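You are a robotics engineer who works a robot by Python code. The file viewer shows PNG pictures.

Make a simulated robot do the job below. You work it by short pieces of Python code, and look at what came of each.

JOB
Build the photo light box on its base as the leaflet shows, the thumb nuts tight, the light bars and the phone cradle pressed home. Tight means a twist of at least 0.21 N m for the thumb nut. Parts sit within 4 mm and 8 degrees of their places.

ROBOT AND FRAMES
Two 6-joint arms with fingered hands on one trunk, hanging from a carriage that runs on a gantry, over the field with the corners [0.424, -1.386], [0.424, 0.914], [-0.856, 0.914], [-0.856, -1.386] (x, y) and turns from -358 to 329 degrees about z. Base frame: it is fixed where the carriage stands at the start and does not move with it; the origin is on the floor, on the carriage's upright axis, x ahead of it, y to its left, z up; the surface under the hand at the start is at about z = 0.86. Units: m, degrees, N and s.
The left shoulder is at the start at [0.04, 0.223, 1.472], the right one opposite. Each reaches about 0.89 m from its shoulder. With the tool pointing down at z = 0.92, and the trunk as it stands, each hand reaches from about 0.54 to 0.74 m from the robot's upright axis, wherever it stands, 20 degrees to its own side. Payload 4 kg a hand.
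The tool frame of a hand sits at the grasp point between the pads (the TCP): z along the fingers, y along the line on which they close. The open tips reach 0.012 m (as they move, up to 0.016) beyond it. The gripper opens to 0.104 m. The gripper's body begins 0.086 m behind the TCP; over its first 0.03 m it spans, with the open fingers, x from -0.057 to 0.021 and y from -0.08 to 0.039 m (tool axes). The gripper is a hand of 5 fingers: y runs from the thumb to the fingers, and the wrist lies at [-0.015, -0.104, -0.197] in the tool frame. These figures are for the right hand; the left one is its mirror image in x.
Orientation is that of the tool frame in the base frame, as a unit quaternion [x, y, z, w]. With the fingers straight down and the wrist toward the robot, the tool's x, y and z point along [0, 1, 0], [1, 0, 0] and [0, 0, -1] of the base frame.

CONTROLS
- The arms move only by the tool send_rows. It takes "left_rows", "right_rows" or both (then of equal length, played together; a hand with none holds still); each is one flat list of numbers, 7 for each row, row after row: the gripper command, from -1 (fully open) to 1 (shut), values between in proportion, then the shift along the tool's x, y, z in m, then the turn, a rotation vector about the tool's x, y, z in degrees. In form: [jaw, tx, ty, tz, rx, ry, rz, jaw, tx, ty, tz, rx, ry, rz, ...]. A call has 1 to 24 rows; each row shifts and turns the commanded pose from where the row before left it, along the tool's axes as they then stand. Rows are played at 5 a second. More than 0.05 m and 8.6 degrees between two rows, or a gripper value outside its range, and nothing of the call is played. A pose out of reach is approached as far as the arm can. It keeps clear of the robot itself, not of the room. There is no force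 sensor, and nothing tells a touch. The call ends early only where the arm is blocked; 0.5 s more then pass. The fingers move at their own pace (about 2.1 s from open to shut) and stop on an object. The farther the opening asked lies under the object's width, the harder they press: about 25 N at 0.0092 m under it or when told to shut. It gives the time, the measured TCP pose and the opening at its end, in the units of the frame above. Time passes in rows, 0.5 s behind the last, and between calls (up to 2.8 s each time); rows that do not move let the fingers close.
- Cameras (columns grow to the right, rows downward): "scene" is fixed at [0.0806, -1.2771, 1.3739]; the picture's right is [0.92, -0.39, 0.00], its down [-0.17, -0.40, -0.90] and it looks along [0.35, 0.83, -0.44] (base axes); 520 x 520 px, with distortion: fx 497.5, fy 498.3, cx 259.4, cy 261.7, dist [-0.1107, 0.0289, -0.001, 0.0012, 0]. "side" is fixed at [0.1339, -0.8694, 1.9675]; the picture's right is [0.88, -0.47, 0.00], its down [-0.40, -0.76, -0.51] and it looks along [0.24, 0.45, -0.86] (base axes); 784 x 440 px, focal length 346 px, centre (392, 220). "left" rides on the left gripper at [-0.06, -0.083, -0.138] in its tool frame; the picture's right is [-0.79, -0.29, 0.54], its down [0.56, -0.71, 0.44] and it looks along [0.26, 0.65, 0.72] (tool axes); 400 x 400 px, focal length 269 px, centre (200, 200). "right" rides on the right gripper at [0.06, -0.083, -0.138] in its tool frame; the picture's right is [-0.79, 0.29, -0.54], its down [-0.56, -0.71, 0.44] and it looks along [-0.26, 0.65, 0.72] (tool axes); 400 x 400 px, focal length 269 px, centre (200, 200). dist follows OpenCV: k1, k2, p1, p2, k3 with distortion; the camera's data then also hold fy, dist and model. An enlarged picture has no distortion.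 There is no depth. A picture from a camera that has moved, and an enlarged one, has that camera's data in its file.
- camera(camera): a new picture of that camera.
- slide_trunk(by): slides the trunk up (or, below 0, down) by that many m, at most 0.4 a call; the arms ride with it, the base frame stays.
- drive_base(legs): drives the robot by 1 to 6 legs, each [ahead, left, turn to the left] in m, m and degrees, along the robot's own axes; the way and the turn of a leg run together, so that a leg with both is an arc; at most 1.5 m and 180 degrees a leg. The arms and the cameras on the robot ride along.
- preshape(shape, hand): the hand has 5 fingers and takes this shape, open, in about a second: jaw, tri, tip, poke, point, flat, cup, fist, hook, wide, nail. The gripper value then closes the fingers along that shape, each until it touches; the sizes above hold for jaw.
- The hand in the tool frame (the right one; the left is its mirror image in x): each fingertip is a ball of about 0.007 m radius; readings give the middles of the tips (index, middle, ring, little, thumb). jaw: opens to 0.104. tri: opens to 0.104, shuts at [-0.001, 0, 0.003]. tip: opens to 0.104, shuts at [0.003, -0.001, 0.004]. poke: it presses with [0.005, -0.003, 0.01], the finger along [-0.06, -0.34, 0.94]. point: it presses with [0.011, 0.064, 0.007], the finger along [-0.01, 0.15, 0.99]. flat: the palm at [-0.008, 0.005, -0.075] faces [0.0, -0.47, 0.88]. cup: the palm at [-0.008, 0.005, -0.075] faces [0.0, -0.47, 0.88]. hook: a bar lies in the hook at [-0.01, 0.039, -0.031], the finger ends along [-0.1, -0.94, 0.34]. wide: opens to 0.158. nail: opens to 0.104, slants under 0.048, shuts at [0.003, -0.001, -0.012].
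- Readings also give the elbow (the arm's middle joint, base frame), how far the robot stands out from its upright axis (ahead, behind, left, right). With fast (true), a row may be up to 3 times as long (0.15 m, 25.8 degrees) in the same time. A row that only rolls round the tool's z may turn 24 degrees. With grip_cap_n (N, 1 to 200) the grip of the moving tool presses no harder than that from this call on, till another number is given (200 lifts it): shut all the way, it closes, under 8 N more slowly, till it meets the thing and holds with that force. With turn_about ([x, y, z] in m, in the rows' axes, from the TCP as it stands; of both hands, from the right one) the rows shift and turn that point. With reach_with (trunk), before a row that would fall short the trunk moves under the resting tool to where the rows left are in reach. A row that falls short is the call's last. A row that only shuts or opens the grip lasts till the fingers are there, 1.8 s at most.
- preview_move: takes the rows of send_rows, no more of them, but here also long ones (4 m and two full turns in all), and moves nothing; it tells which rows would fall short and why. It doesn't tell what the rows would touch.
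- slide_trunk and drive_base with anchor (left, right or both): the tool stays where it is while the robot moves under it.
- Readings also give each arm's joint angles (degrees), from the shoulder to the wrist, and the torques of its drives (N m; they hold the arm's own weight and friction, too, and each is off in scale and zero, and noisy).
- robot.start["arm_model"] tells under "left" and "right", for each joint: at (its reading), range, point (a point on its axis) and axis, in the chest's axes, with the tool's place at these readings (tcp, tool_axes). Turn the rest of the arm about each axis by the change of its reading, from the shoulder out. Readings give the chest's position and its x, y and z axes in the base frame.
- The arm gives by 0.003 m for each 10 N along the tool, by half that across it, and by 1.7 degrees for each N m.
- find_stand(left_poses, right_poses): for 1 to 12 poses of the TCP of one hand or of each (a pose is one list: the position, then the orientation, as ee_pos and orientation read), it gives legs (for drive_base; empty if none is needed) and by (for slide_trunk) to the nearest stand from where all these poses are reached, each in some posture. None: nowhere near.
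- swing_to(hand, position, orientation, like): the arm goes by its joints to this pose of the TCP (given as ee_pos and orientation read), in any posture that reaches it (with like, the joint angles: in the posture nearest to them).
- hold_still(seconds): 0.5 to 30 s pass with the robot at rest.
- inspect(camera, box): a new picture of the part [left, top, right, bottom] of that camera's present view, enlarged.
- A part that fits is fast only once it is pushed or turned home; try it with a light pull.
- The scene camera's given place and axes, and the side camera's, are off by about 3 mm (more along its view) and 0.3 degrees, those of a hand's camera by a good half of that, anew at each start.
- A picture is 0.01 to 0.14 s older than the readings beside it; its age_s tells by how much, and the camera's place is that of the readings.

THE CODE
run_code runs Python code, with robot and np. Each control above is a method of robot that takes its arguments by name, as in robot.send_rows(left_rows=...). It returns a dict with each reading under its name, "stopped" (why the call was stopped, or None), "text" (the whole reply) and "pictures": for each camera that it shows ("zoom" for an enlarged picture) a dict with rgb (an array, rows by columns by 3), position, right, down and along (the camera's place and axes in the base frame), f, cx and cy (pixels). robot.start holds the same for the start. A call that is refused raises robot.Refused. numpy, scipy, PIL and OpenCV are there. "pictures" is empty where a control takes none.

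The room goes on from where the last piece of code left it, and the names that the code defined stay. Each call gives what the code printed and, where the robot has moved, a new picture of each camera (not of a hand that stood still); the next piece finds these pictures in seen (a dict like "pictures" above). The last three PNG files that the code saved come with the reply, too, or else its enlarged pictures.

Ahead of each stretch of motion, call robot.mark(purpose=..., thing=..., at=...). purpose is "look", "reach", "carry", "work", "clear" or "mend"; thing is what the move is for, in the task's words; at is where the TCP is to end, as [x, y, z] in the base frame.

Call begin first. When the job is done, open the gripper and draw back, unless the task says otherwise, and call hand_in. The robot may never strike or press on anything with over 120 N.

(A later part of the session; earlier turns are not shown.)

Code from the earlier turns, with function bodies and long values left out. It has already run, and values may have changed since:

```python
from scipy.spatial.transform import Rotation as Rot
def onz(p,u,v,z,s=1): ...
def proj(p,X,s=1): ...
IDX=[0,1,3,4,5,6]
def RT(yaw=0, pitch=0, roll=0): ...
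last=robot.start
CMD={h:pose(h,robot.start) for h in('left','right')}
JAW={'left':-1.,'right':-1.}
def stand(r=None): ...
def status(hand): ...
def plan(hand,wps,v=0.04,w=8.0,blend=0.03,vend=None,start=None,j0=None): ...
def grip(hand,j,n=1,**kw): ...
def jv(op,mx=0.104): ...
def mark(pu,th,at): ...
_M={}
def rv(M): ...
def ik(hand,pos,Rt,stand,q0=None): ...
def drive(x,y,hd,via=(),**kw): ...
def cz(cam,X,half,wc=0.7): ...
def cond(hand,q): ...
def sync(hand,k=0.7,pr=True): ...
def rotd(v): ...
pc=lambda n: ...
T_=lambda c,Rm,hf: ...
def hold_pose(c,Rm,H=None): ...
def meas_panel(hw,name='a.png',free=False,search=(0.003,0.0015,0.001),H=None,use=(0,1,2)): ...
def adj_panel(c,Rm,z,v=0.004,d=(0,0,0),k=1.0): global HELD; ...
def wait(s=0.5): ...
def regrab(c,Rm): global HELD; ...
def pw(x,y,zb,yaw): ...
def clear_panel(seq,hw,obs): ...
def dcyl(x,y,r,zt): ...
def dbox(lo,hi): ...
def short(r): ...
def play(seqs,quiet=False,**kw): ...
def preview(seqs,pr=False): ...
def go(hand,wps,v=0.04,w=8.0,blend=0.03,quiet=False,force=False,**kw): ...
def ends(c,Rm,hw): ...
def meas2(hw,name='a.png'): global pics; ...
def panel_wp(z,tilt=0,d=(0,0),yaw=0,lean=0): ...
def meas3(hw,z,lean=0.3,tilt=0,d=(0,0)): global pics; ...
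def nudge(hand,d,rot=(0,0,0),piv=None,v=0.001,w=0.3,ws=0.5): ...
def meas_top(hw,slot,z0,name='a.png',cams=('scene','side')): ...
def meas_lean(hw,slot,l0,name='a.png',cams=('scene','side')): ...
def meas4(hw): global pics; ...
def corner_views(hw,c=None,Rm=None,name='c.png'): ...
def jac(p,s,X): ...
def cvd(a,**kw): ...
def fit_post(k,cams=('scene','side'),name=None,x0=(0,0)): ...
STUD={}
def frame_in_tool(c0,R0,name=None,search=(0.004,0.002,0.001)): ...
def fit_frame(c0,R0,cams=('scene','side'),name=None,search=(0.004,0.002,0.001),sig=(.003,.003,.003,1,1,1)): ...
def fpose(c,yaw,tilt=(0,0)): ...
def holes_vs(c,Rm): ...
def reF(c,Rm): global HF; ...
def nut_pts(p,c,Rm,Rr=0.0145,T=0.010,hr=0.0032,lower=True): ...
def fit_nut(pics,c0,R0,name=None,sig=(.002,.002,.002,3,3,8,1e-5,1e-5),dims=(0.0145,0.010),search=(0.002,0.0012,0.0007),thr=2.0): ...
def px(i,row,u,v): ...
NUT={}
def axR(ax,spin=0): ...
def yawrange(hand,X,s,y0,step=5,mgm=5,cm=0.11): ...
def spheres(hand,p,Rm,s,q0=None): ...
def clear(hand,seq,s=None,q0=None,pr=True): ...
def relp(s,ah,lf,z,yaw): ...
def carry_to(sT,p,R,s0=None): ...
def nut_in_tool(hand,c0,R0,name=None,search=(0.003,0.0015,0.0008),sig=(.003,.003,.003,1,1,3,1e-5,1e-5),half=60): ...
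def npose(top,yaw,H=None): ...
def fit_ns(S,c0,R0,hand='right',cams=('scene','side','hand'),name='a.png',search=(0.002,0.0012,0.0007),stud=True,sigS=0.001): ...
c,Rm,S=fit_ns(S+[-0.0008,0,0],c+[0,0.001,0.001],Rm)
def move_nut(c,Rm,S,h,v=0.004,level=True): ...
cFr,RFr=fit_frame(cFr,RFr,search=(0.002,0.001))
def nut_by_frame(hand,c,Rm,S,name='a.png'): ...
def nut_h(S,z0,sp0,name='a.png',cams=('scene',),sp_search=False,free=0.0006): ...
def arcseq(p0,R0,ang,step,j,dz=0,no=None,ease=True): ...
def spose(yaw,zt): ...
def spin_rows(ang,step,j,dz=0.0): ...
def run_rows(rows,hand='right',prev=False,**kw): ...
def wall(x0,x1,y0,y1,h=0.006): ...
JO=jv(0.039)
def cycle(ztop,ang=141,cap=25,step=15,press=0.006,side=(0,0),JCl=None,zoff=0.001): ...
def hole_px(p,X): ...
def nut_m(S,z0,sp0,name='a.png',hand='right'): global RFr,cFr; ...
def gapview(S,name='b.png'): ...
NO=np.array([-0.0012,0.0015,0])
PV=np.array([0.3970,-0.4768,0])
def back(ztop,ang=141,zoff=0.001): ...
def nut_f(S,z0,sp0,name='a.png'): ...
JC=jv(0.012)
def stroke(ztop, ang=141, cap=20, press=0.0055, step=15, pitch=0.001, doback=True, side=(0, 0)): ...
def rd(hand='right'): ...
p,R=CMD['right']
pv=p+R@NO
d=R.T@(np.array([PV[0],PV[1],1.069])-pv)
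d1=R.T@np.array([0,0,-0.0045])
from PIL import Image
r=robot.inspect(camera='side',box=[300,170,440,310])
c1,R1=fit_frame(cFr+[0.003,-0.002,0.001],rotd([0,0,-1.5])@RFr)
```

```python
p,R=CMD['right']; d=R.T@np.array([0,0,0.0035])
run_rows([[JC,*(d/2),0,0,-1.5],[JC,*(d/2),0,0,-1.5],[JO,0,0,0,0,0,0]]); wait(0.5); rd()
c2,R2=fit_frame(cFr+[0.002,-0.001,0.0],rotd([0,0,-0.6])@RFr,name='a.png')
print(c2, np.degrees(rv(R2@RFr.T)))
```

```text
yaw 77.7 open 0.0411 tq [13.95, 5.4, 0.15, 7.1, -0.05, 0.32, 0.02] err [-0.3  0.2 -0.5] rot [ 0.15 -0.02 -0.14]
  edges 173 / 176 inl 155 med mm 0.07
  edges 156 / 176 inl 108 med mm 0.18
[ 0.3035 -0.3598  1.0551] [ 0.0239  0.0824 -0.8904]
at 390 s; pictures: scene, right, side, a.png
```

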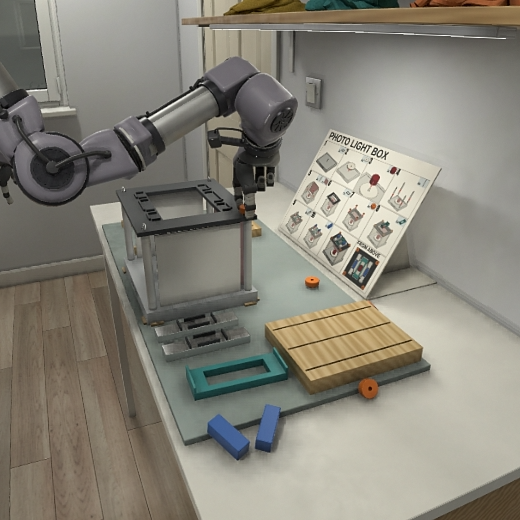

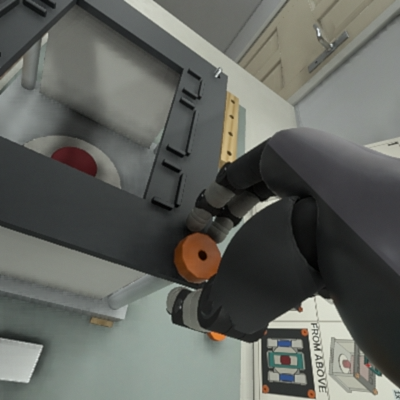

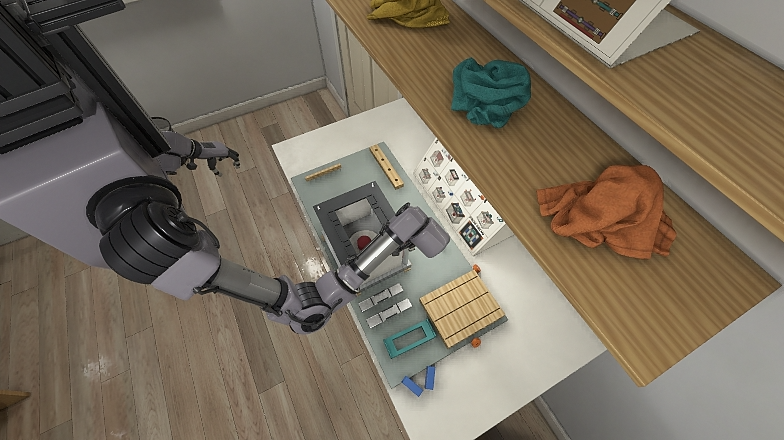

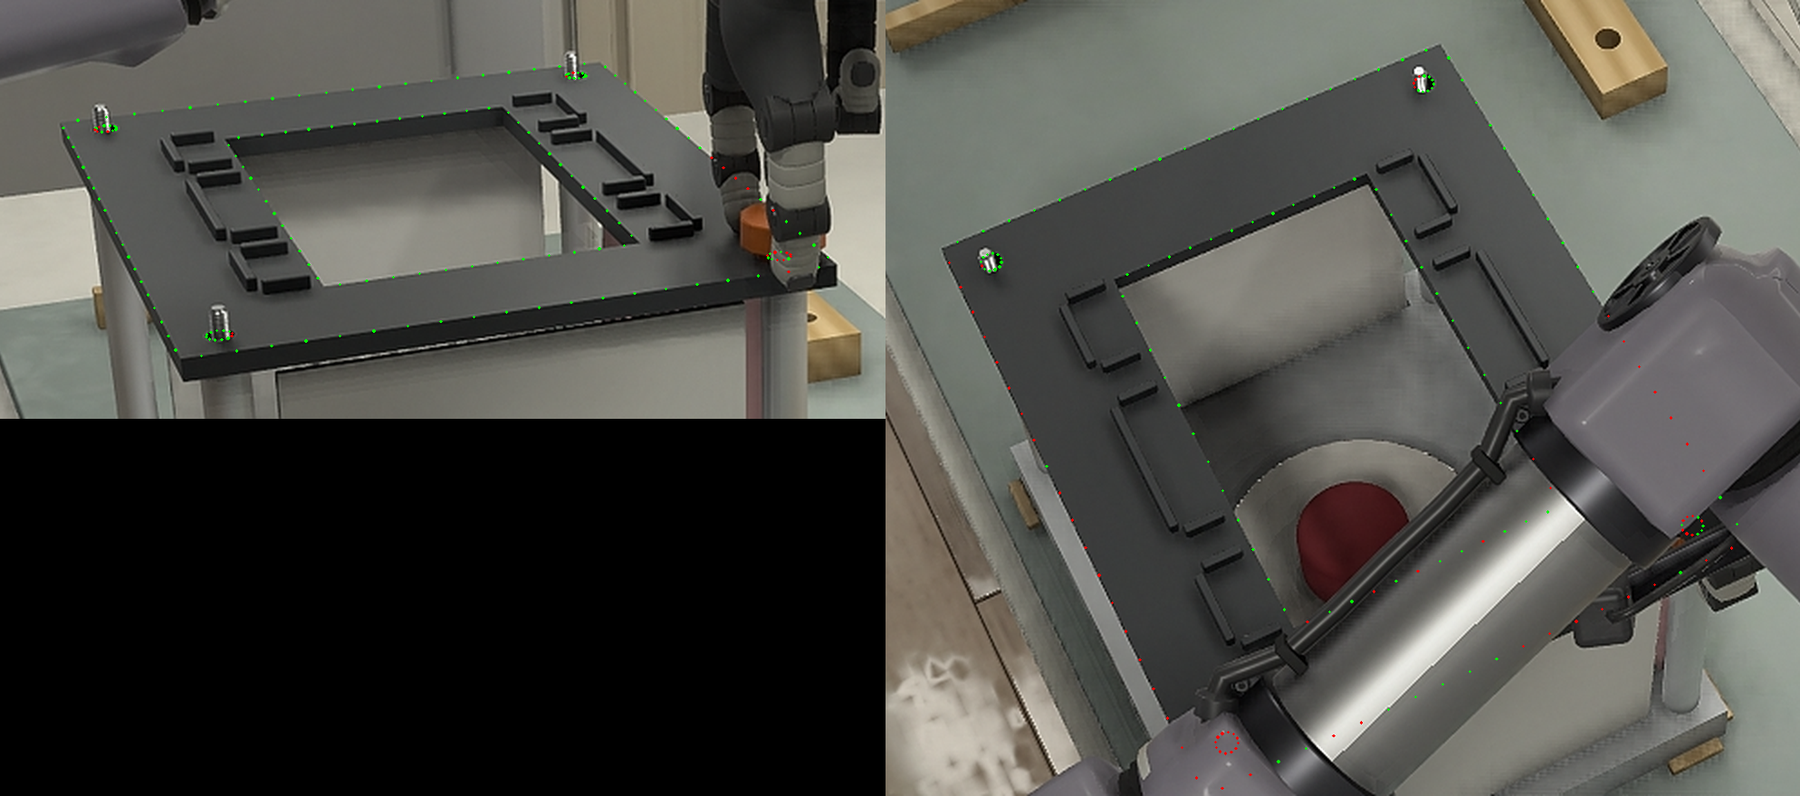

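```python
def yr2(hand,X,s,y0,step=5,mgm=4,cm=0.10,q2min=-7):
    out=[];why=[]
    for sg in(-1,1):
        q,e,pts=ik(hand,X,RT(y0),s); y=y0
        if e>0.01 or q[1]<q2min: return None,None
        w='max'
        while abs(y-y0)<220:
            q1,e,pts=ik(hand,X,RT(y+sg*step),s,q); rg=_M[hand][7]; m=[min(q1[k]-rg[k,0],rg[k,1]-q1[k]) for k in IDX]
            if e>0.01 or min(m)<mgm: w='lim%d'%(IDX[int(np.argmin(m))]+1); break
            if cond(hand,q1)<cm or abs(q1-q).max()>3.5*step: w='cond'; break
            if q1[1]<q2min or (q1[3]>120 and q1[1]<15): w='self'; break
            q=q1; y+=sg*step
        out.append(y); why.append(w)
    return out,why
X=np.array([0,0,1.068]); res=[]
for cz_ in(1.42,1.48,1.54):
  for ah in(0.40,0.46,0.52,0.58):
    row=[]
    for rt in(0.25,0.33,0.41,0.49):
        o,w=yr2('right',X,(-ah,rt,0,cz_),0)
        row.append('%s %s'%(o,w) if o else '-')
    print(cz_,ah,' | '.join(row))
```

```text
1.42 0.4 - | [-10, 100] ['self', 'lim6'] | - | -
1.42 0.46 [0, 0] ['self', 'self'] | [-5, 90] ['self', 'lim6'] | [-80, 90] ['lim6', 'lim6'] | [-85, 90] ['lim6', 'lim6']
1.42 0.52 [-5, 75] ['self', 'lim6'] | [-90, 85] ['lim6', 'lim6'] | [-95, 85] ['lim6', 'lim6'] | [-100, 80] ['lim6', 'lim6']
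1.42 0.58 [-10, 85] ['self', 'lim6'] | [-100, 85] ['lim6', 'lim6'] | [-110, 90] ['lim6', 'lim6'] | [-135, 70] ['cond', 'cond']
1.48 0.4 [0, 0] ['self', 'self'] | [-5, 100] ['self', 'lim6'] | [-95, 105] ['lim6', 'lim6'] | -
1.48 0.46 [0, 5] ['self', 'self'] | [-70, 95] ['self', 'lim6'] | [-100, 95] ['lim6', 'lim6'] | [-105, 90] ['lim6', 'lim6']
1.48 0.52 [-5, 90] ['self', 'lim6'] | [-105, 90] ['lim6', 'lim6'] | [-110, 90] ['lim6', 'lim6'] | [-125, 90] ['lim6', 'cond']
1.48 0.58 [-10, 105] ['self', 'lim6'] | [-130, 105] ['lim6', 'cond'] | [-135, 85] ['cond', 'cond'] | [-125, 60] ['lim4', 'cond']
1.54 0.4 [0, 0] ['self', 'self'] | [-65, 105] ['self', 'lim6'] | [-110, 105] ['lim6', 'lim6'] | [-115, 105] ['lim6', 'lim6']
1.54 0.46 [-5, 100] ['self', 'lim6'] | [-115, 100] ['lim6', 'lim6'] | [-115, 100] ['lim6', 'lim6'] | [-130, 105] ['lim6', 'lim6']
1.54 0.52 [-10, 105] ['self', 'lim6'] | [-125, 105] ['lim6', 'lim6'] | [-145, 105] ['lim6', 'cond'] | [-140, 70] ['cond', 'cond']
1.54 0.58 [-15, 105] ['self', 'cond'] | [-125, 90] ['cond', 'cond'] | [-120, 70] ['cond', 'cond'] | [-110, 45] ['cond', 'cond']
at 390 s; pictures: none, as the robot has not moved
```

```python
c1n,R1n=NUT['n1']
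def gpose(c,yaw,dz=0.0,tz=-0.001):
    R=RT(yaw); return np.array(c)+[0,0,dz]-R@(NO+[0,0,tz]),R
s0=stand(); print(s0)
for s in [(-0.08,-0.36,20,1.4977),(-0.09,-0.27,10,1.4977),(-0.06,-0.27,8.7,1.4977),(-0.04,-0.2,0,1.4977),(-0.02,-0.15,0,1.4977),(-0.05,-0.2,0,1.4977)]:
    for yaw in(51.7,81.7,):
        print(s,yaw,end=' ')
        clear('right',[gpose(c1n,yaw,dz) for dz in(0.2,0.15,0.1,0.05,0)],s)
```

```text
(-0.1481, -0.2717, np.float64(8.713492760158239), 1.4977)
(-0.08, -0.36, 20, 1.4977) 51.7   clear {'box': (5, 'cam'), 'shelf': (13, 'wrist'), 'table': (43, 'kn'), 'leaf': (59, 'kn')} mg 33 cond 0.27 e 0.0 q [ 19  12  61  39 -53 -49]
(-0.08, -0.36, 20, 1.4977) 81.7   clear {'box': (54, 'cam'), 'shelf': (13, 'wrist'), 'rack': (73, 'thumb'), 'table': (43, 'kn'), 'leaf': (59, 'kn')} mg 22 cond 0.1 e 0.0 q [ 35  14  36  51 -66 -88]
(-0.09, -0.27, 10, 1.4977) 51.7   clear {'box': (5, 'cam'), 'shelf': (13, 'wrist'), 'table': (43, 'kn'), 'leaf': (59, 'kn')} mg 31 cond 0.11 e 0.0 q [ 35  11  36  46 -53 -69]
(-0.09, -0.27, 10, 1.4977) 81.7   clear {'box': (54, 'cam'), 'shelf': (13, 'wrist'), 'rack': (73, 'thumb'), 'table': (43, 'kn'), 'leaf': (59, 'kn')} mg 18 cond 0.12 e 0.364 q [ 37  12  39  47 -75 -91]
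(-0.06, -0.27, 8.7, 1.4977) 51.7   clear {'box': (5, 'cam'), 'shelf': (13, 'wrist'), 'table': (43, 'kn'), 'leaf': (59, 'kn')} mg 29 cond 0.21 e 0.0 q [ 27  10  51  43 -57 -63]
(-0.06, -0.27, 8.7, 1.4977) 81.7   clear {'box': (54, 'cam'), 'shelf': (13, 'wrist'), 'rack': (73, 'thumb'), 'table': (43, 'kn'), 'leaf': (59, 'kn')} mg -6 cond 0.13 e 0.274 q [  57   11   -4   50  -60 -111]
(-0.04, -0.2, 0, 1.4977) 51.7   clear {'box': (5, 'cam'), 'shelf': (13, 'wrist'), 'table': (43, 'kn'), 'leaf': (59, 'kn')} mg 26 cond 0.1 e 0.0 q [ 37   9  34  45 -57 -76]
(-0.04, -0.2, 0, 1.4977) 81.7   clear {'box': (52, 'fore'), 'shelf': (13, 'wrist'), 'rack': (73, 'thumb'), 'table': (43, 'kn'), 'leaf': (59, 'kn')} mg -4 cond 0.12 e 0.477 q [  58    9   -2   45  -65 -114]
(-0.02, -0.15, 0, 1.4977) 51.7   clear {'box': (5, 'cam'), 'shelf': (13, 'wrist'), 'table': (43, 'kn'), 'leaf': (59, 'kn')} mg 27 cond 0.12 e 0.0 q [ 34  14  38  50 -60 -79]
(-0.02, -0.15, 0, 1.4977) 81.7   clear {'box': (36, 'fore'), 'shelf': (13, 'wrist'), 'rack': (73, 'thumb'), 'table': (43, 'kn'), 'leaf': (59, 'kn')} mg 12 cond 0.02 e 0.47 q [  48   13   16   47  -74 -110]
(-0.05, -0.2, 0, 1.4977) 51.7   clear {'box': (5, 'cam'), 'shelf': (13, 'wrist'), 'table': (43, 'kn'), 'leaf': (59, 'kn')} mg 13 cond 0.02 e 0.008 q [ 47   9  15  49 -51 -85]
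(-0.05, -0.2, 0, 1.4977) 81.7   clear {'box': (54, 'fore'), 'shelf': (13, 'wrist'), 'rack': (73, 'thumb'), 'table': (43, 'kn'), 'leaf': (59, 'kn')} mg 14 cond 0.11 e 0.46 q [ 39   9  36  43 -79 -98]
at 390 s; pictures: none, as the robot has not moved
```

```python
for ah in(0.48,0.51,0.54,0.57):
    print(ah,' | '.join('%s %s'%yr2('right',X,(-ah,rt,0,1.4977),0) for rt in(0.32,0.35,0.38,0.42)))
for s in [(-0.08,-0.36,20,1.4977),(-0.07,-0.30,14,1.4977),(-0.04,-0.25,8.7,1.4977),(-0.05,-0.30,8.7,1.4977)]:
    for yaw in(62,68,):
        print(s,yaw,end=' ')
        clear('right',[gpose(c1n,yaw,dz) for dz in(0.15,0.1,0.05,0)],s)
print(CMD['left'][0], last['robot stands out'] if 'robot stands out' in last else [k for k in last])
```

```text
0.48 [-55, 95] ['self', 'lim6'] | [-105, 95] ['lim6', 'lim6'] | [-105, 95] ['lim6', 'lim6'] | [-110, 95] ['lim6', 'lim6']
0.51 [-65, 95] ['self', 'lim6'] | [-110, 95] ['lim6', 'lim6'] | [-110, 95] ['lim6', 'lim6'] | [-115, 95] ['lim6', 'lim6']
0.54 [-75, 95] ['self', 'lim6'] | [-115, 95] ['lim6', 'lim6'] | [-120, 100] ['lim6', 'lim6'] | [-125, 100] ['lim6', 'cond']
0.57 [-130, 110] ['lim6', 'cond'] | [-140, 100] ['cond', 'cond'] | [-140, 95] ['cond', 'cond'] | [-135, 80] ['cond', 'cond']
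(-0.08, -0.36, 20, 1.4977) 62   clear {'box': (19, 'cam'), 'shelf': (63, 'wrist'), 'rack': (78, 'thumb'), 'table': (43, 'kn'), 'leaf': (58, 'kn')} mg 36 cond 0.23 e 0.0 q [ 23  14  56  45 -58 -62]
(-0.08, -0.36, 20, 1.4977) 68   clear {'box': (29, 'cam'), 'shelf': (63, 'wrist'), 'rack': (76, 'thumb'), 'table': (43, 'kn'), 'leaf': (58, 'kn')} mg 34 cond 0.2 e 0.0 q [ 26  14  51  48 -61 -70]
(-0.07, -0.3, 14, 1.4977) 62   clear {'box': (19, 'cam'), 'shelf': (63, 'wrist'), 'rack': (78, 'thumb'), 'table': (43, 'kn'), 'leaf': (58, 'kn')} mg 34 cond 0.19 e 0.0 q [ 27  13  49  48 -60 -70]
(-0.07, -0.3, 14, 1.4977) 68   clear {'box': (29, 'cam'), 'shelf': (63, 'wrist'), 'rack': (76, 'thumb'), 'table': (43, 'kn'), 'leaf': (58, 'kn')} mg 31 cond 0.15 e 0.0 q [ 31  14  43  50 -63 -78]
(-0.04, -0.25, 8.7, 1.4977) 62   clear {'box': (19, 'cam'), 'shelf': (63, 'wrist'), 'rack': (78, 'thumb'), 'table': (43, 'kn'), 'leaf': (58, 'kn')} mg 31 cond 0.2 e 0.0 q [ 26  13  51  49 -64 -74]
(-0.04, -0.25, 8.7, 1.4977) 68   clear {'box': (29, 'cam'), 'shelf': (63, 'wrist'), 'rack': (76, 'thumb'), 'table': (43, 'kn'), 'leaf': (58, 'kn')} mg 28 cond 0.16 e 0.0 q [ 30  14  45  50 -66 -82]
(-0.05, -0.3, 8.7, 1.4977) 62   clear {'box': (19, 'cam'), 'shelf': (63, 'wrist'), 'rack': (78, 'thumb'), 'table': (43, 'kn'), 'leaf': (58, 'kn')} mg 31 cond 0.19 e 0.0 q [ 29   8  49  43 -62 -72]
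(-0.05, -0.3, 8.7, 1.4977) 68   clear {'box': (29, 'cam'), 'shelf': (63, 'wrist'), 'rack': (76, 'thumb'), 'table': (43, 'kn'), 'leaf': (58, 'kn')} mg 28 cond 0.16 e 0.0 q [ 32   9  43  45 -64 -79]
[-0.02    0.1419  0.9536] ['stopped', 'text', 'clock', 'left_ee_pos', 'left_orientation', 'left_opening', 'left_shape', 'left_fingertips', 'left_joint angles', 'left_joint torques', 'left_elbow', 'right_ee_pos', 'right_orientation', 'right_opening', 'right_shape', 'right_fingertips', 'right_joint angles', 'right_joint torques', 'right_elbow', 'trunk travel left (down, up)', 'robot x, y, heading', 'stands out', 'chest position', 'chest axes', 'pictures']
at 390 s; pictures: none, as the robot has not moved
```

```python
sT=(-0.07,-0.31,15,1.4977)
pA,RA=gpose(c1n+[0.0,-0.045,0],66,0.16); p1,R1=carry_to(sT,pA,RA); print(p1)
p0,R0=CMD['right']; J40=jv(0.048)
wps=[(p0+[0,0,0.035],R0,JO,0.02),((p0+p1)/2*[1,1,0]+[0.012,-0.012,1.105],R1,J40),(p1,R1,J40)]
seq=plan('right',wps); clear('right',seq[3:]); print(len(seq))
for u in np.linspace(0,1,4):
    s=tuple(np.array(stand())*(1-u)+np.array(sT)*u); pp,RR=carry_to(stand(),p1,R1,s0=s); clear('right',[(pp,RR)],s)
seq2=plan('right',[(*gpose(c1n,66,0.07),J40),(*gpose(c1n,66,0.03),J40)],start=(pA,RA),j0=J40); clear('right',seq2,sT)
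```

```text
[ 0.4392 -0.5466  1.0451]
  clear {'box': (34, 'kn'), 'shelf': (60, 'wrist')} mg 23 cond 0.35 e 0.0 q [ 20  26  85  54 -82 -51]
7
  clear {'box': (34, 'kn')} mg 33 cond 0.35 e 0.0 q [ 20  26  85  54 -82 -51]
  clear {'box': (58, 'kn'), 'shelf': (65, 'wrist')} mg 33 cond 0.35 e 0.0 q [ 20  26  85  54 -82 -51]
  clear {'shelf': (53, 'wrist')} mg 33 cond 0.35 e 0.0 q [ 20  26  85  54 -82 -51]
  clear {'shelf': (53, 'wrist')} mg 33 cond 0.35 e 0.0 q [ 20  26  85  54 -82 -51]
  clear {'box': (26, 'cam'), 'shelf': (68, 'wrist'), 'table': (73, 'kn'), 'leaf': (75, 'kn')} mg 34 cond 0.25 e 0.0 q [ 25  15  59  47 -67 -67]
at 390 s; pictures: none, as the robot has not moved
```

```python
mark('reach','thumb nut',gpose(c1n,66)[0])
go('right',wps,grip_cap_n=200)
drive(*sT[:3])
go('right',[(*gpose(c1n,66,0.07),J40),(*gpose(c1n,66,0.028),J40)]); wait(0.5)
c,Rm=nut_in_tool('right',c1n,R1n,name='a.png')
```

```text
verify right rows 7 margin 16.4 err 0.0 min|q6| 82 max step 7 end q [ 20.  26.   0.  85.  54. -82. -51.]
right pos [ 0.438  -0.5479  1.0442] err mm [-1.2 -1.3 -0.9] rot err [0.   0.   0.16] open 0.0469 | stop None t 391.5
  q [19.9, 25.8, 0.0, 84.6, 54.3, -82.0, -51.7] tq [14.07, 8.05, 0.27, 7.37, -0.26, 0.49, 0.05] chest [-0.1481, -0.2718, 1.4977]
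stand [-0.0718 -0.3088 15.0993  1.4993] [[0.9655, 0.2605, 0.0001], [-0.2605, 0.9655, -0.0001], [-0.0001, 0.0001, 1.0]] [-0.0725, -0.3094, 15.1]
left pos [0.0096 0.1195 0.9547] err mm [ 0.   2.9 -0.4] rot err [-0.26  0.05 -0.56] open 0.0502 | stop None t 392.9
  q [-57.2, 34.4, 0.0, 116.6, -10.3, -25.0, 47.4] tq [-4.19, 4.48, -1.21, 7.52, -0.71, 0.29, 0.03] chest [-0.0718, -0.3088, 1.4993]
right pos [ 0.543  -0.5177  1.0457] err mm [ 0.5 -1.1 -1.1] rot err [-0.13 -0.08 -0.  ] open 0.0469 | stop None t 392.9
  q [20.0, 25.7, 0.0, 84.6, 54.1, -82.1, -51.6] tq [14.26, 8.18, 0.23, 7.18, -0.1, 0.46, 0.03] chest [-0.0718, -0.3088, 1.4993]
verify right rows 5 margin 34.2 err 0.0 min|q6| 66 max step 9 end q [ 25.  15.   0.  57.  48. -66. -68.]
right pos [ 0.5438 -0.4764  0.9085] err mm [-0.1 -2.5 -4.6] rot err [0.   0.   0.23] open 0.0469 | stop None t 394.3
  q [25.4, 14.9, 0.0, 56.2, 48.0, -66.0, -69.2] tq [15.54, 4.84, 0.31, 7.42, -0.16, 0.21, 0.04] chest [-0.0717, -0.3089, 1.4993]
  edges 37 / 63 inl 31 med mm 0.18
nut top [ 0.5448 -0.472   0.885 ] axis [-0.114  0.176  0.978] spin 1.1 dims [14.95 10.  ]
nut top in tool mm [-0.1  2.1 28.1] axis in tool [ 0.176  0.114 -0.978]
at 395 s; pictures: scene, right, left, side, a.png
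```

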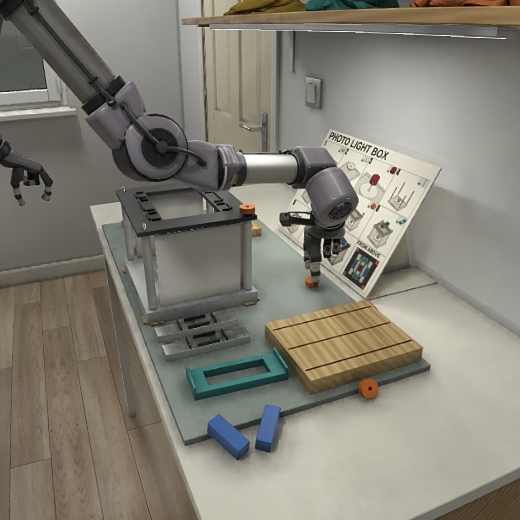

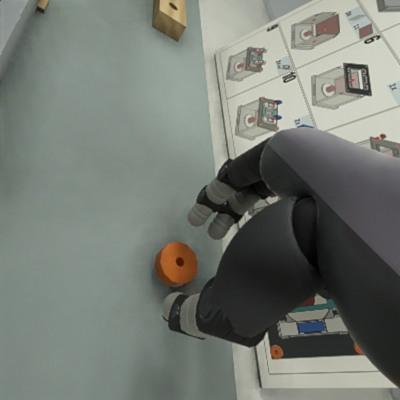

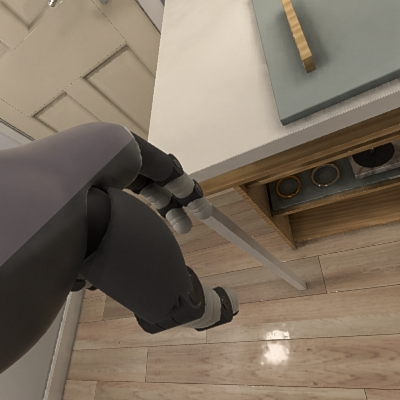

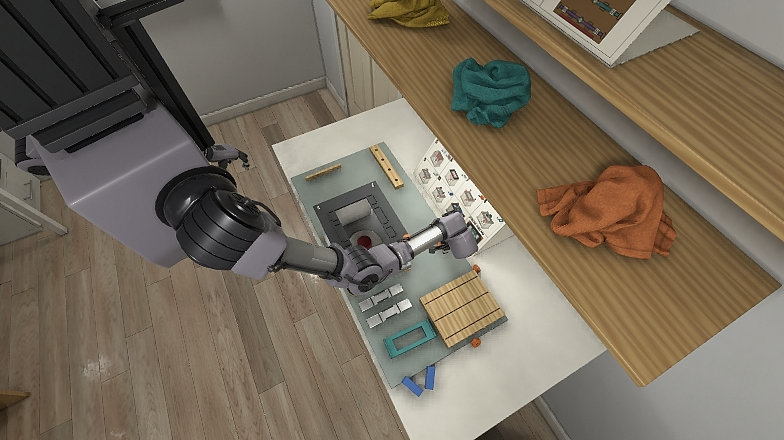

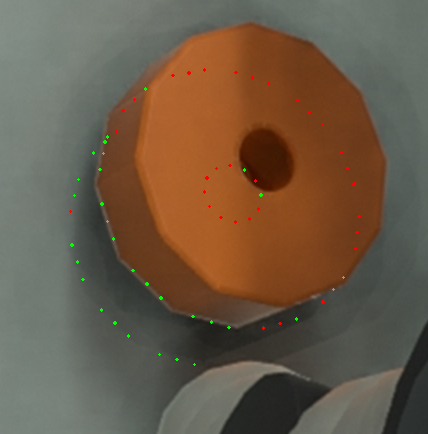

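```python
status('right')
sync('right',1.0)
f=cz('right',c1n,60,1.0); h=hole_px(f,c1n); print(h)
c0=onz(f,*h,0.8861) if h else None
print(c0)
```

```text
right pos [ 0.5441 -0.4764  0.9084] err mm [ 0.2 -2.5 -4.7] rot err [-0.02 -0.11  0.1 ] open 0.0469 | stop None t 394.8
  q [25.4, 14.8, 0.0, 56.2, 48.0, -65.9, -69.2] tq [15.6, 5.04, 0.17, 7.51, -0.12, 0.17, 0.03] chest [-0.0716, -0.3089, 1.4993]
sync right [[0.2, -2.5, -4.7], [-0.4, -1.3, -3.0], [-0.9, -3.6, -2.9]] [-0.01 -0.09  0.21]
(np.float64(199.5), np.float64(200.1713043478261))
[ 0.546  -0.472   0.8861]
at 395 s; pictures: 1121_zoom.png
```

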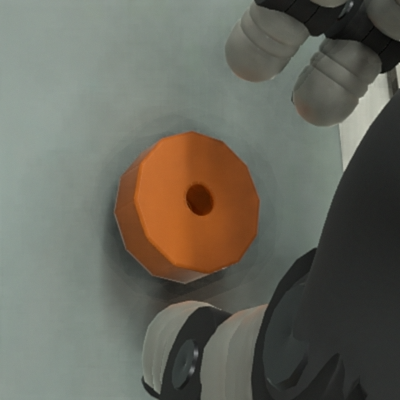

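```python
c,Rm=nut_in_tool('right',np.array([0.546,-0.472,0.8861]),R1n,name='a.png')
cg=np.array([c[0],c[1],0.8861]); pg,Rg=gpose(cg,66); print(pg-CMD['right'][0])
go('right',[(pg,Rg,jv(0.040))],v=0.009,quiet=True); 
grip('right',jv(0.018),2,grip_cap_n=14)
c,Rm=nut_in_tool('right',cg,Rm,name='b.png')
```

```text
edges 66 / 66 inl 64 med mm 0.06
nut top [ 0.5453 -0.4724  0.8874] axis [-0.012  0.003  1.   ] spin 6.6 dims [14.95 10.  ]
nut top in tool mm [ 0.   4.3 22.2] axis in tool [ 0.011 -0.001 -1.   ]
[ 0.0001  0.0031 -0.0245]
right pos [ 0.5438 -0.4715  0.8856] err mm [0.2 1.8 0.5] rot err [-0.11  0.02 -0.24] open 0.0269 | stop None t 397.9
  q [28.3, 13.7, 0.0, 47.6, 48.6, -61.7, -73.4] tq [16.41, 5.04, 0.11, 6.87, -0.07, 0.18, 0.01] chest [-0.0716, -0.3089, 1.4993]
  edges 62 / 66 inl 54 med mm 0.16
nut top [ 0.5466 -0.4715  0.8856] axis [-0.009  0.039  0.999] spin 7.1 dims [14.95 10.  ]
nut top in tool mm [-2.   2.8 -0.5] axis in tool [ 0.024  0.031 -0.999]
at 398 s; pictures: scene, right, side, a.png, b.png
```

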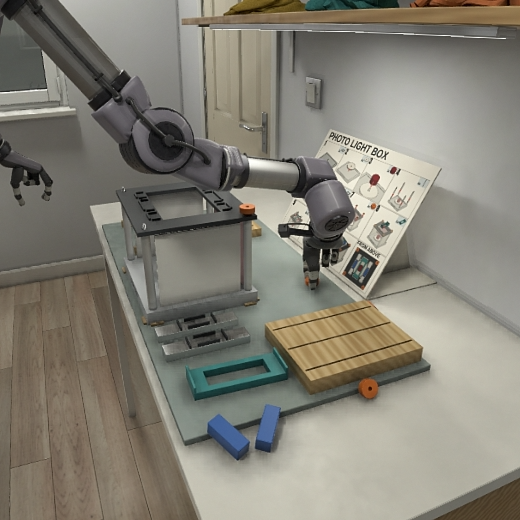

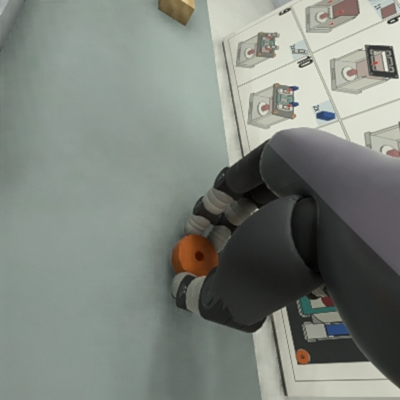

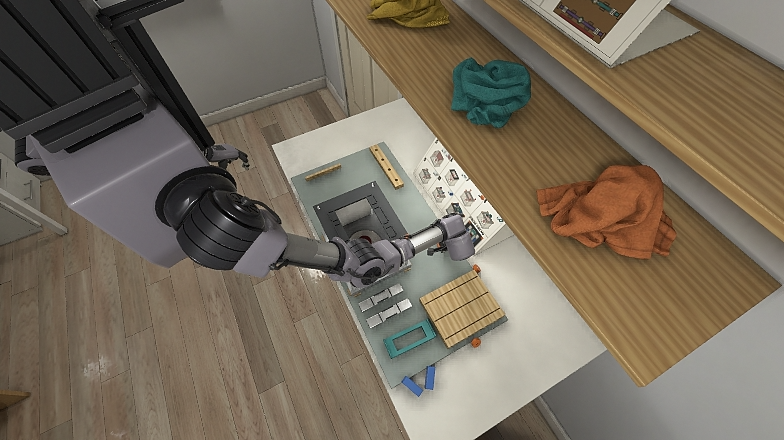

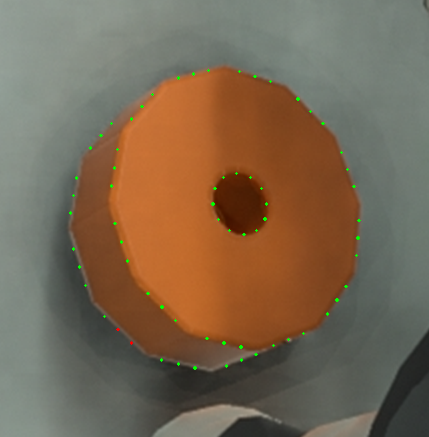

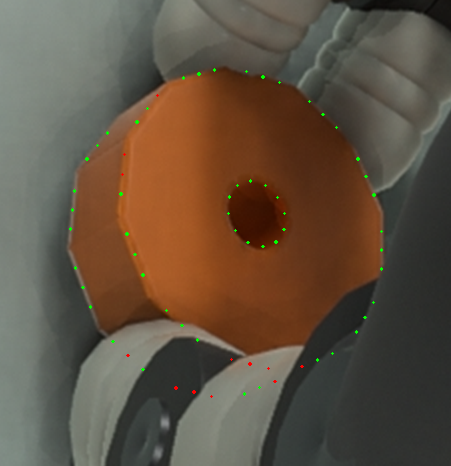

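```python
sync('right',0.7)
c,Rm=nut_in_tool('right',c,Rm)
pC,RC=CMD['right']; cT,RT_=RC.T@(c-pC),RC.T@Rm
S=STUD['hFL']+[0.0005,0.0005,0]; sT=(-0.347,0.118,0,1.4993)
wps=[(pC+[0,-0.002,0.04],RC,JAW['right'],0.02),(np.array([0.535,-0.52,1.03]),RT(55)),(np.array([0.485,-0.525,1.105]),RT(30))]
seq=plan('right',wps); clear('right',seq)
for u in np.linspace(0,1,5):
    s=tuple(np.array(stand())*(1-u)+np.array(sT)*u); pp,RR=carry_to(stand(),*wps[-1][:2],s0=s); print(pp,end=''); clear('right',[(pp,RR)],s)
```

```text
sync right [[0.2, 1.8, 0.5], [0.8, 1.8, 1.9], [1.2, -0.3, 0.8]] [-0.05 -0.01 -0.25]
  edges 61 / 66 inl 52 med mm 0.17
nut top [ 0.5475 -0.4705  0.8858] axis [-0.004  0.04   0.999] spin 7.6 dims [14.95 10.  ]
nut top in tool mm [-2.3  3.2  0.1] axis in tool [ 0.02   0.034 -0.999]
  clear {'box': (25, 'cam'), 'shelf': (42, 'wrist'), 'table': (54, 'kn'), 'leaf': (64, 'kn')} mg 28 cond 0.2 e 0.0 q [  2  28 116  32 -78  -2]
[ 0.485 -0.525  1.105]  clear {'shelf': (48, 'wrist')} mg 28 cond 0.3 e 0.0 q [  2  28 116  32 -78  -2]
[ 0.4007 -0.4545  1.105 ]  clear {'box': (54, 'kn')} mg 28 cond 0.3 e 0.0 q [  2  28 116  32 -78  -2]
[ 0.314  -0.3829  1.105 ]  clear {'box': (52, 'kn')} mg 28 cond 0.3 e 0.0 q [  2  28 116  32 -78  -2]
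[ 0.2251 -0.31    1.105 ]  clear {'box': (52, 'kn')} mg 28 cond 0.3 e 0.0 q [  2  28 116  32 -78  -2]
[ 0.134  -0.2358  1.105 ]  clear {'box': (57, 'kn')} mg 28 cond 0.3 e 0.0 q [  2  28 116  32 -78  -2]
at 398 s; pictures: 1132_zoom.png
```

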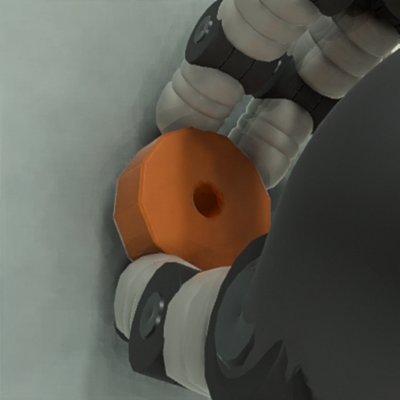

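```python
def over(S,h,yaw,cT,RT_):
    R=RT(yaw); Rm=R@RT_; D=Rot.from_rotvec(np.cross(Rm[:,2],[0,0,1.])).as_matrix(); R=D@R; Rm=D@Rm
    c=S+[0,0,h+0.015]; return c-R@cT,R,c,Rm
wps[-1]=(np.array([0.495,-0.525,1.105]),RT(28))
ph,Rh,c,Rm=over(S,0.008,10,cT,RT_)
mark('carry','thumb nut',ph-[0,0,0.014])
go('right',wps,quiet=True); drive(*sT[:3]); sync('right',0.8)
go('right',[(ph+[-0.01,0,0.012],Rh),(ph,Rh,JAW['right'],0.008)],v=0.03); wait(0.5); sync('right',0.8)
p_,R_=CMD['right']; c=p_+R_@cT; Rm=R_@RT_
c,Rm,S2=fit_ns(S,c,Rm,search=(0.003,0.0015,0.0008),sigS=0.002)
```

```text
stand [-0.3477  0.1142 -0.4354  1.4989] [[1.0, -0.0076, 0.0], [0.0076, 1.0, 0.0001], [0.0, -0.0001, 1.0]] [-0.3502, 0.115, -0.4]
left pos [-0.1552  0.5056  0.9564] err mm [0.2 3.1 1.6] rot err [-0.17  0.16 -0.57] open 0.0502 | stop None t 403.6
  q [-57.2, 34.4, 0.0, 116.6, -10.3, -25.0, 47.4] tq [-3.87, 4.62, -0.73, 7.59, -0.69, 0.35, 0.11] chest [-0.3477, 0.1142, 1.4989]
right pos [ 0.1403 -0.2454  1.1034] err mm [ 0.1  0.4 -1.1] rot err [ 0.08 -0.07  0.14] open 0.024 | stop None t 403.6
  q [4.0, 26.8, 0.0, 114.2, 30.7, -78.3, -1.1] tq [10.61, 7.71, 0.23, 6.81, -0.75, 0.65, 0.0] chest [-0.3477, 0.1142, 1.4989]
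sync right [[0.1, 0.4, -1.1], [-0.0, 0.2, 0.8], [-0.9, 0.5, 0.5]] [ 0.1  -0.13  0.19]
verify right rows 5 margin 32.5 err 0.0 min|q6| 74 max step 6 end q [ 14.  20.   0. 100.  26. -74.  -6.]
right pos [ 0.2028 -0.2454  1.0871] err mm [-2.2 -0.9 -0.9] rot err [-0.09  0.16  0.07] open 0.024 | stop None t 405.0
  q [14.1, 19.8, 0.0, 99.5, 26.3, -74.5, -6.2] tq [12.81, 5.92, 0.16, 7.83, -0.78, 0.83, 0.06] chest [-0.3479, 0.1146, 1.4989]
sync right [[-0.1, -1.0, -0.3], [0.4, -1.3, -0.2], [0.1, -1.1, -0.3]] [-0.06  0.09  0.04]
  edges 92 / 95 inl 77 med mm 0.1
  edges 56 / 88 inl 41 med mm 0.24
  edges 75 / 84 inl 64 med mm 0.17
nut top [ 0.2068 -0.2474  1.0878] axis [-0.011 -0.034  0.999] stud [ 0.2081 -0.2486  1.065 ] | bottom - stud top mm [-1.11  1.74  7.8 ] cam [ 1.1 -0.5 -0.3] spin 12.2
at 405 s; pictures: scene, right, left, side, a.png
```

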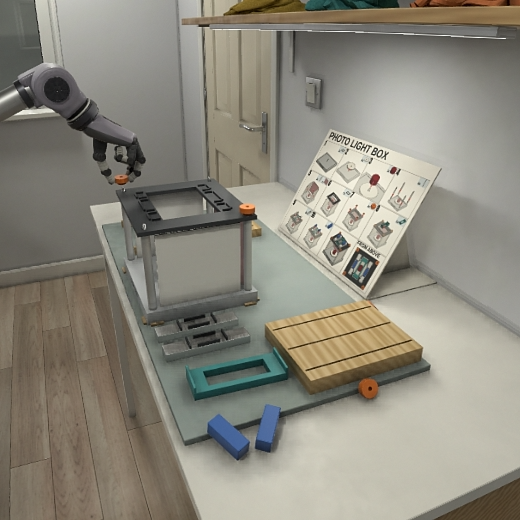

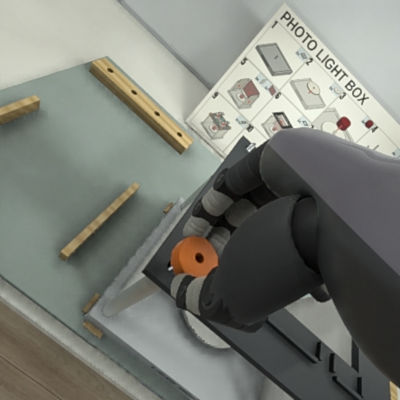

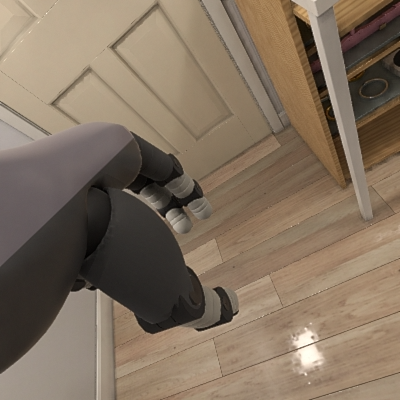

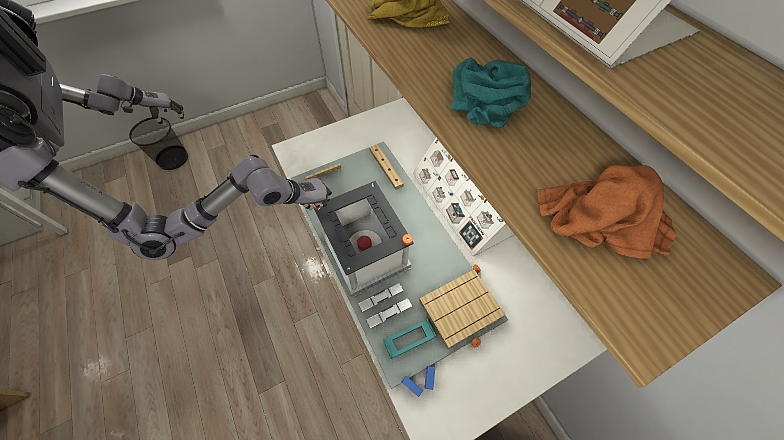

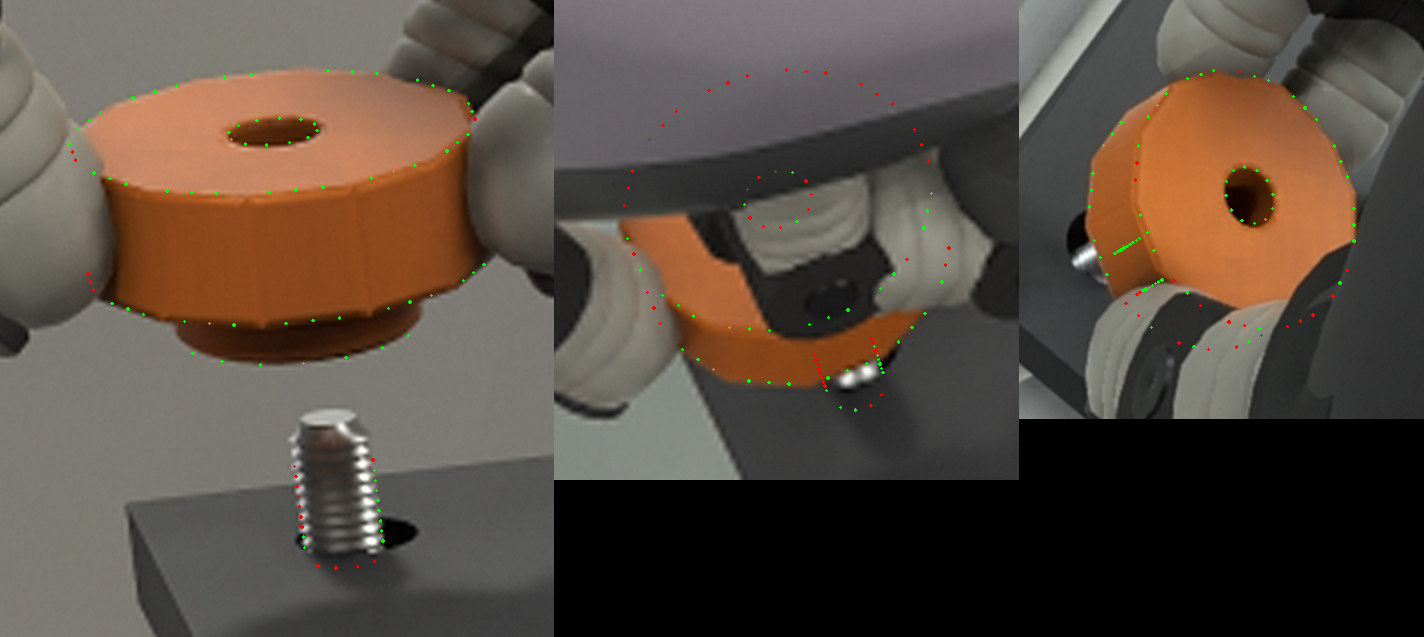

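```python
cFr,RFr=c2,R2
S=np.array([0.2081,-0.2462,1.065])
ps=cz('scene',S-[0,0,0.005],8); pd=cz('side',S-[0,0,0.005],6); phd=cz('right',S-[0,0,0.008],25)
def circ(c,r,n=24): a=np.linspace(0,2*np.pi,n,endpoint=False); return np.array(c)+np.c_[np.cos(a)*r,np.sin(a)*r,0*a]
hole=cFr+RFr@[0.115,0.095,0]; print(hole)
P=np.vstack([circ(S,0.0019),circ(S-[0,0,0.010],0.003),circ(hole,0.004)])
import cv2
ims=[]
for p in(ps,pd,phd):
    im=p['rgb'].copy()
    for k,X_ in enumerate(P):
        u,v=proj(p,X_); cv2.circle(im,(int(u),int(v)),1,[(255,0,0),(0,255,0),(0,128,255)][k//24],-1)
    ims.append(cv2.resize(im,None,fx=520/im.shape[0],fy=520/im.shape[0]))
Image.fromarray(np.hstack(ims)).save('a.png')
```

```text
[ 0.2097 -0.2438  1.0552]
at 405 s; pictures: a.png
```

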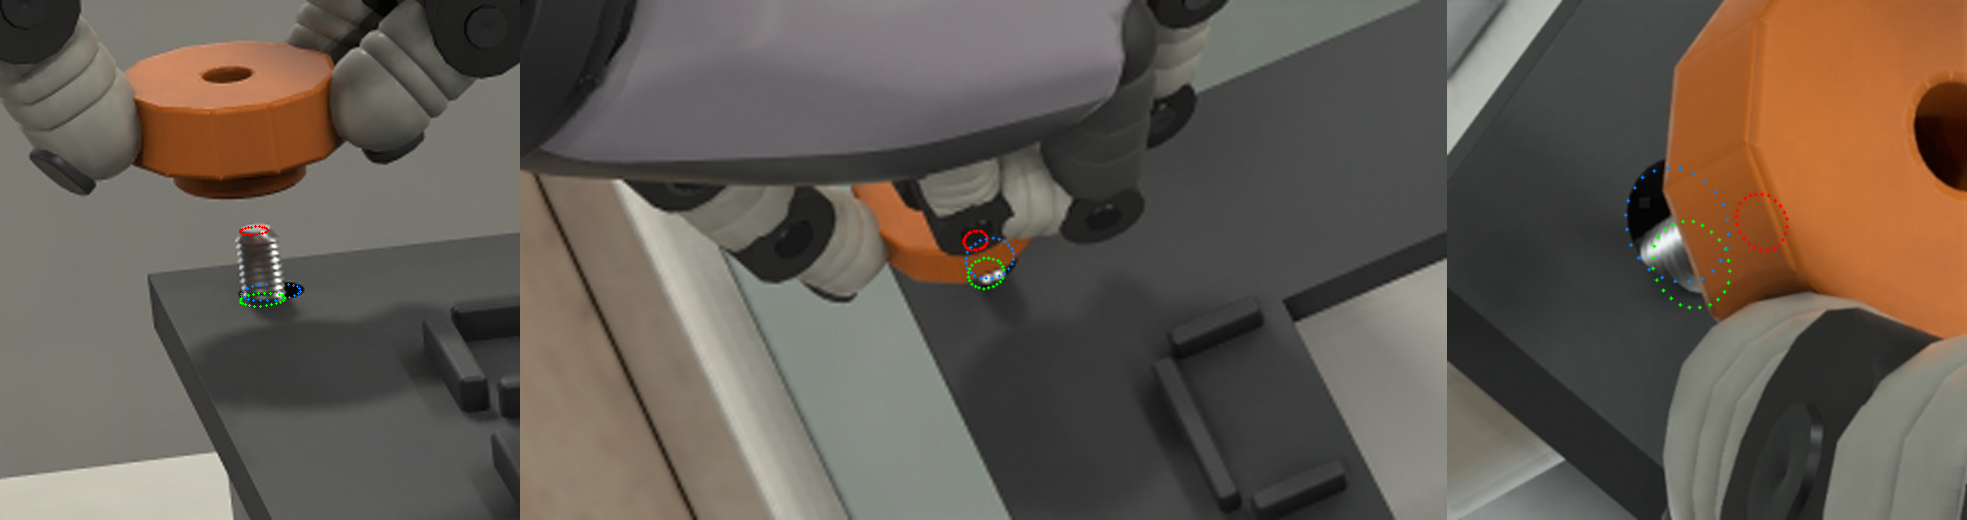

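```python
S=np.array([0.2081,-0.2459,1.065])
ca,Ra=nut_by_frame('right',c,Rm,S)
print(c-Rm[:,2]*0.015-S)
cm_=(c+ca)/2; Rmm=Rot.from_matrix([Rm,Ra]).mean().as_matrix()
c,Rm=move_nut(cm_,Rmm,S,0.0025); wait(0.5); status('right')
c,Rm,_=fit_ns(S,c,Rm,stud=False,name='b.png')
ca,Ra=nut_by_frame('right',c,Rm,S)
```

```text
edges 81 / 132 inl 80 med mm 0.09
frame shift [-0.41  0.81  1.2 ]
  edges 46 / 52 inl 38 med mm 0.16
nut top [ 0.2086 -0.2486  1.0862] axis [-0.003 -0.035  0.999] spin 12.0 dims [14.95 10.  ]
bottom - stud top mm [ 0.52 -2.18  6.2 ] view dir [ 0.56 -0.26 -0.79]
[-0.0011 -0.001   0.0078]
right pos [ 0.204  -0.2426  1.0835] err mm [-1.5  0.7  0.3] rot err [-0.03 -0.02 -0.08] open 0.0241 | stop None t 407.1
  q [14.2, 17.8, 0.0, 99.2, 22.8, -74.9, -7.3] tq [13.61, 5.93, 0.22, 7.53, -0.71, 0.75, 0.01] chest [-0.3479, 0.1146, 1.4989]
  edges 59 / 62 inl 56 med mm 0.1
  edges 43 / 55 inl 32 med mm 0.21
  edges 45 / 52 inl 36 med mm 0.19
nut top [ 0.206  -0.2444  1.0837] axis [-0.005 -0.002  1.   ] stud [ 0.2081 -0.2459  1.065 ] | bottom - stud top mm [-1.98  1.52  3.67] cam [ 2.1 -0.7 -0.8] spin 12.7
  edges 79 / 132 inl 66 med mm 0.11
frame shift [-3.   0.8  1.6]
  edges 39 / 52 inl 33 med mm 0.08
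nut top [ 0.2089 -0.2453  1.0839] axis [-0.008 -0.     1.   ] spin 11.8 dims [14.95 10.  ]
bottom - stud top mm [0.9  0.63 3.87] view dir [ 0.56 -0.29 -0.78]
at 407 s; pictures: scene, right, side, b.png, a.png
```

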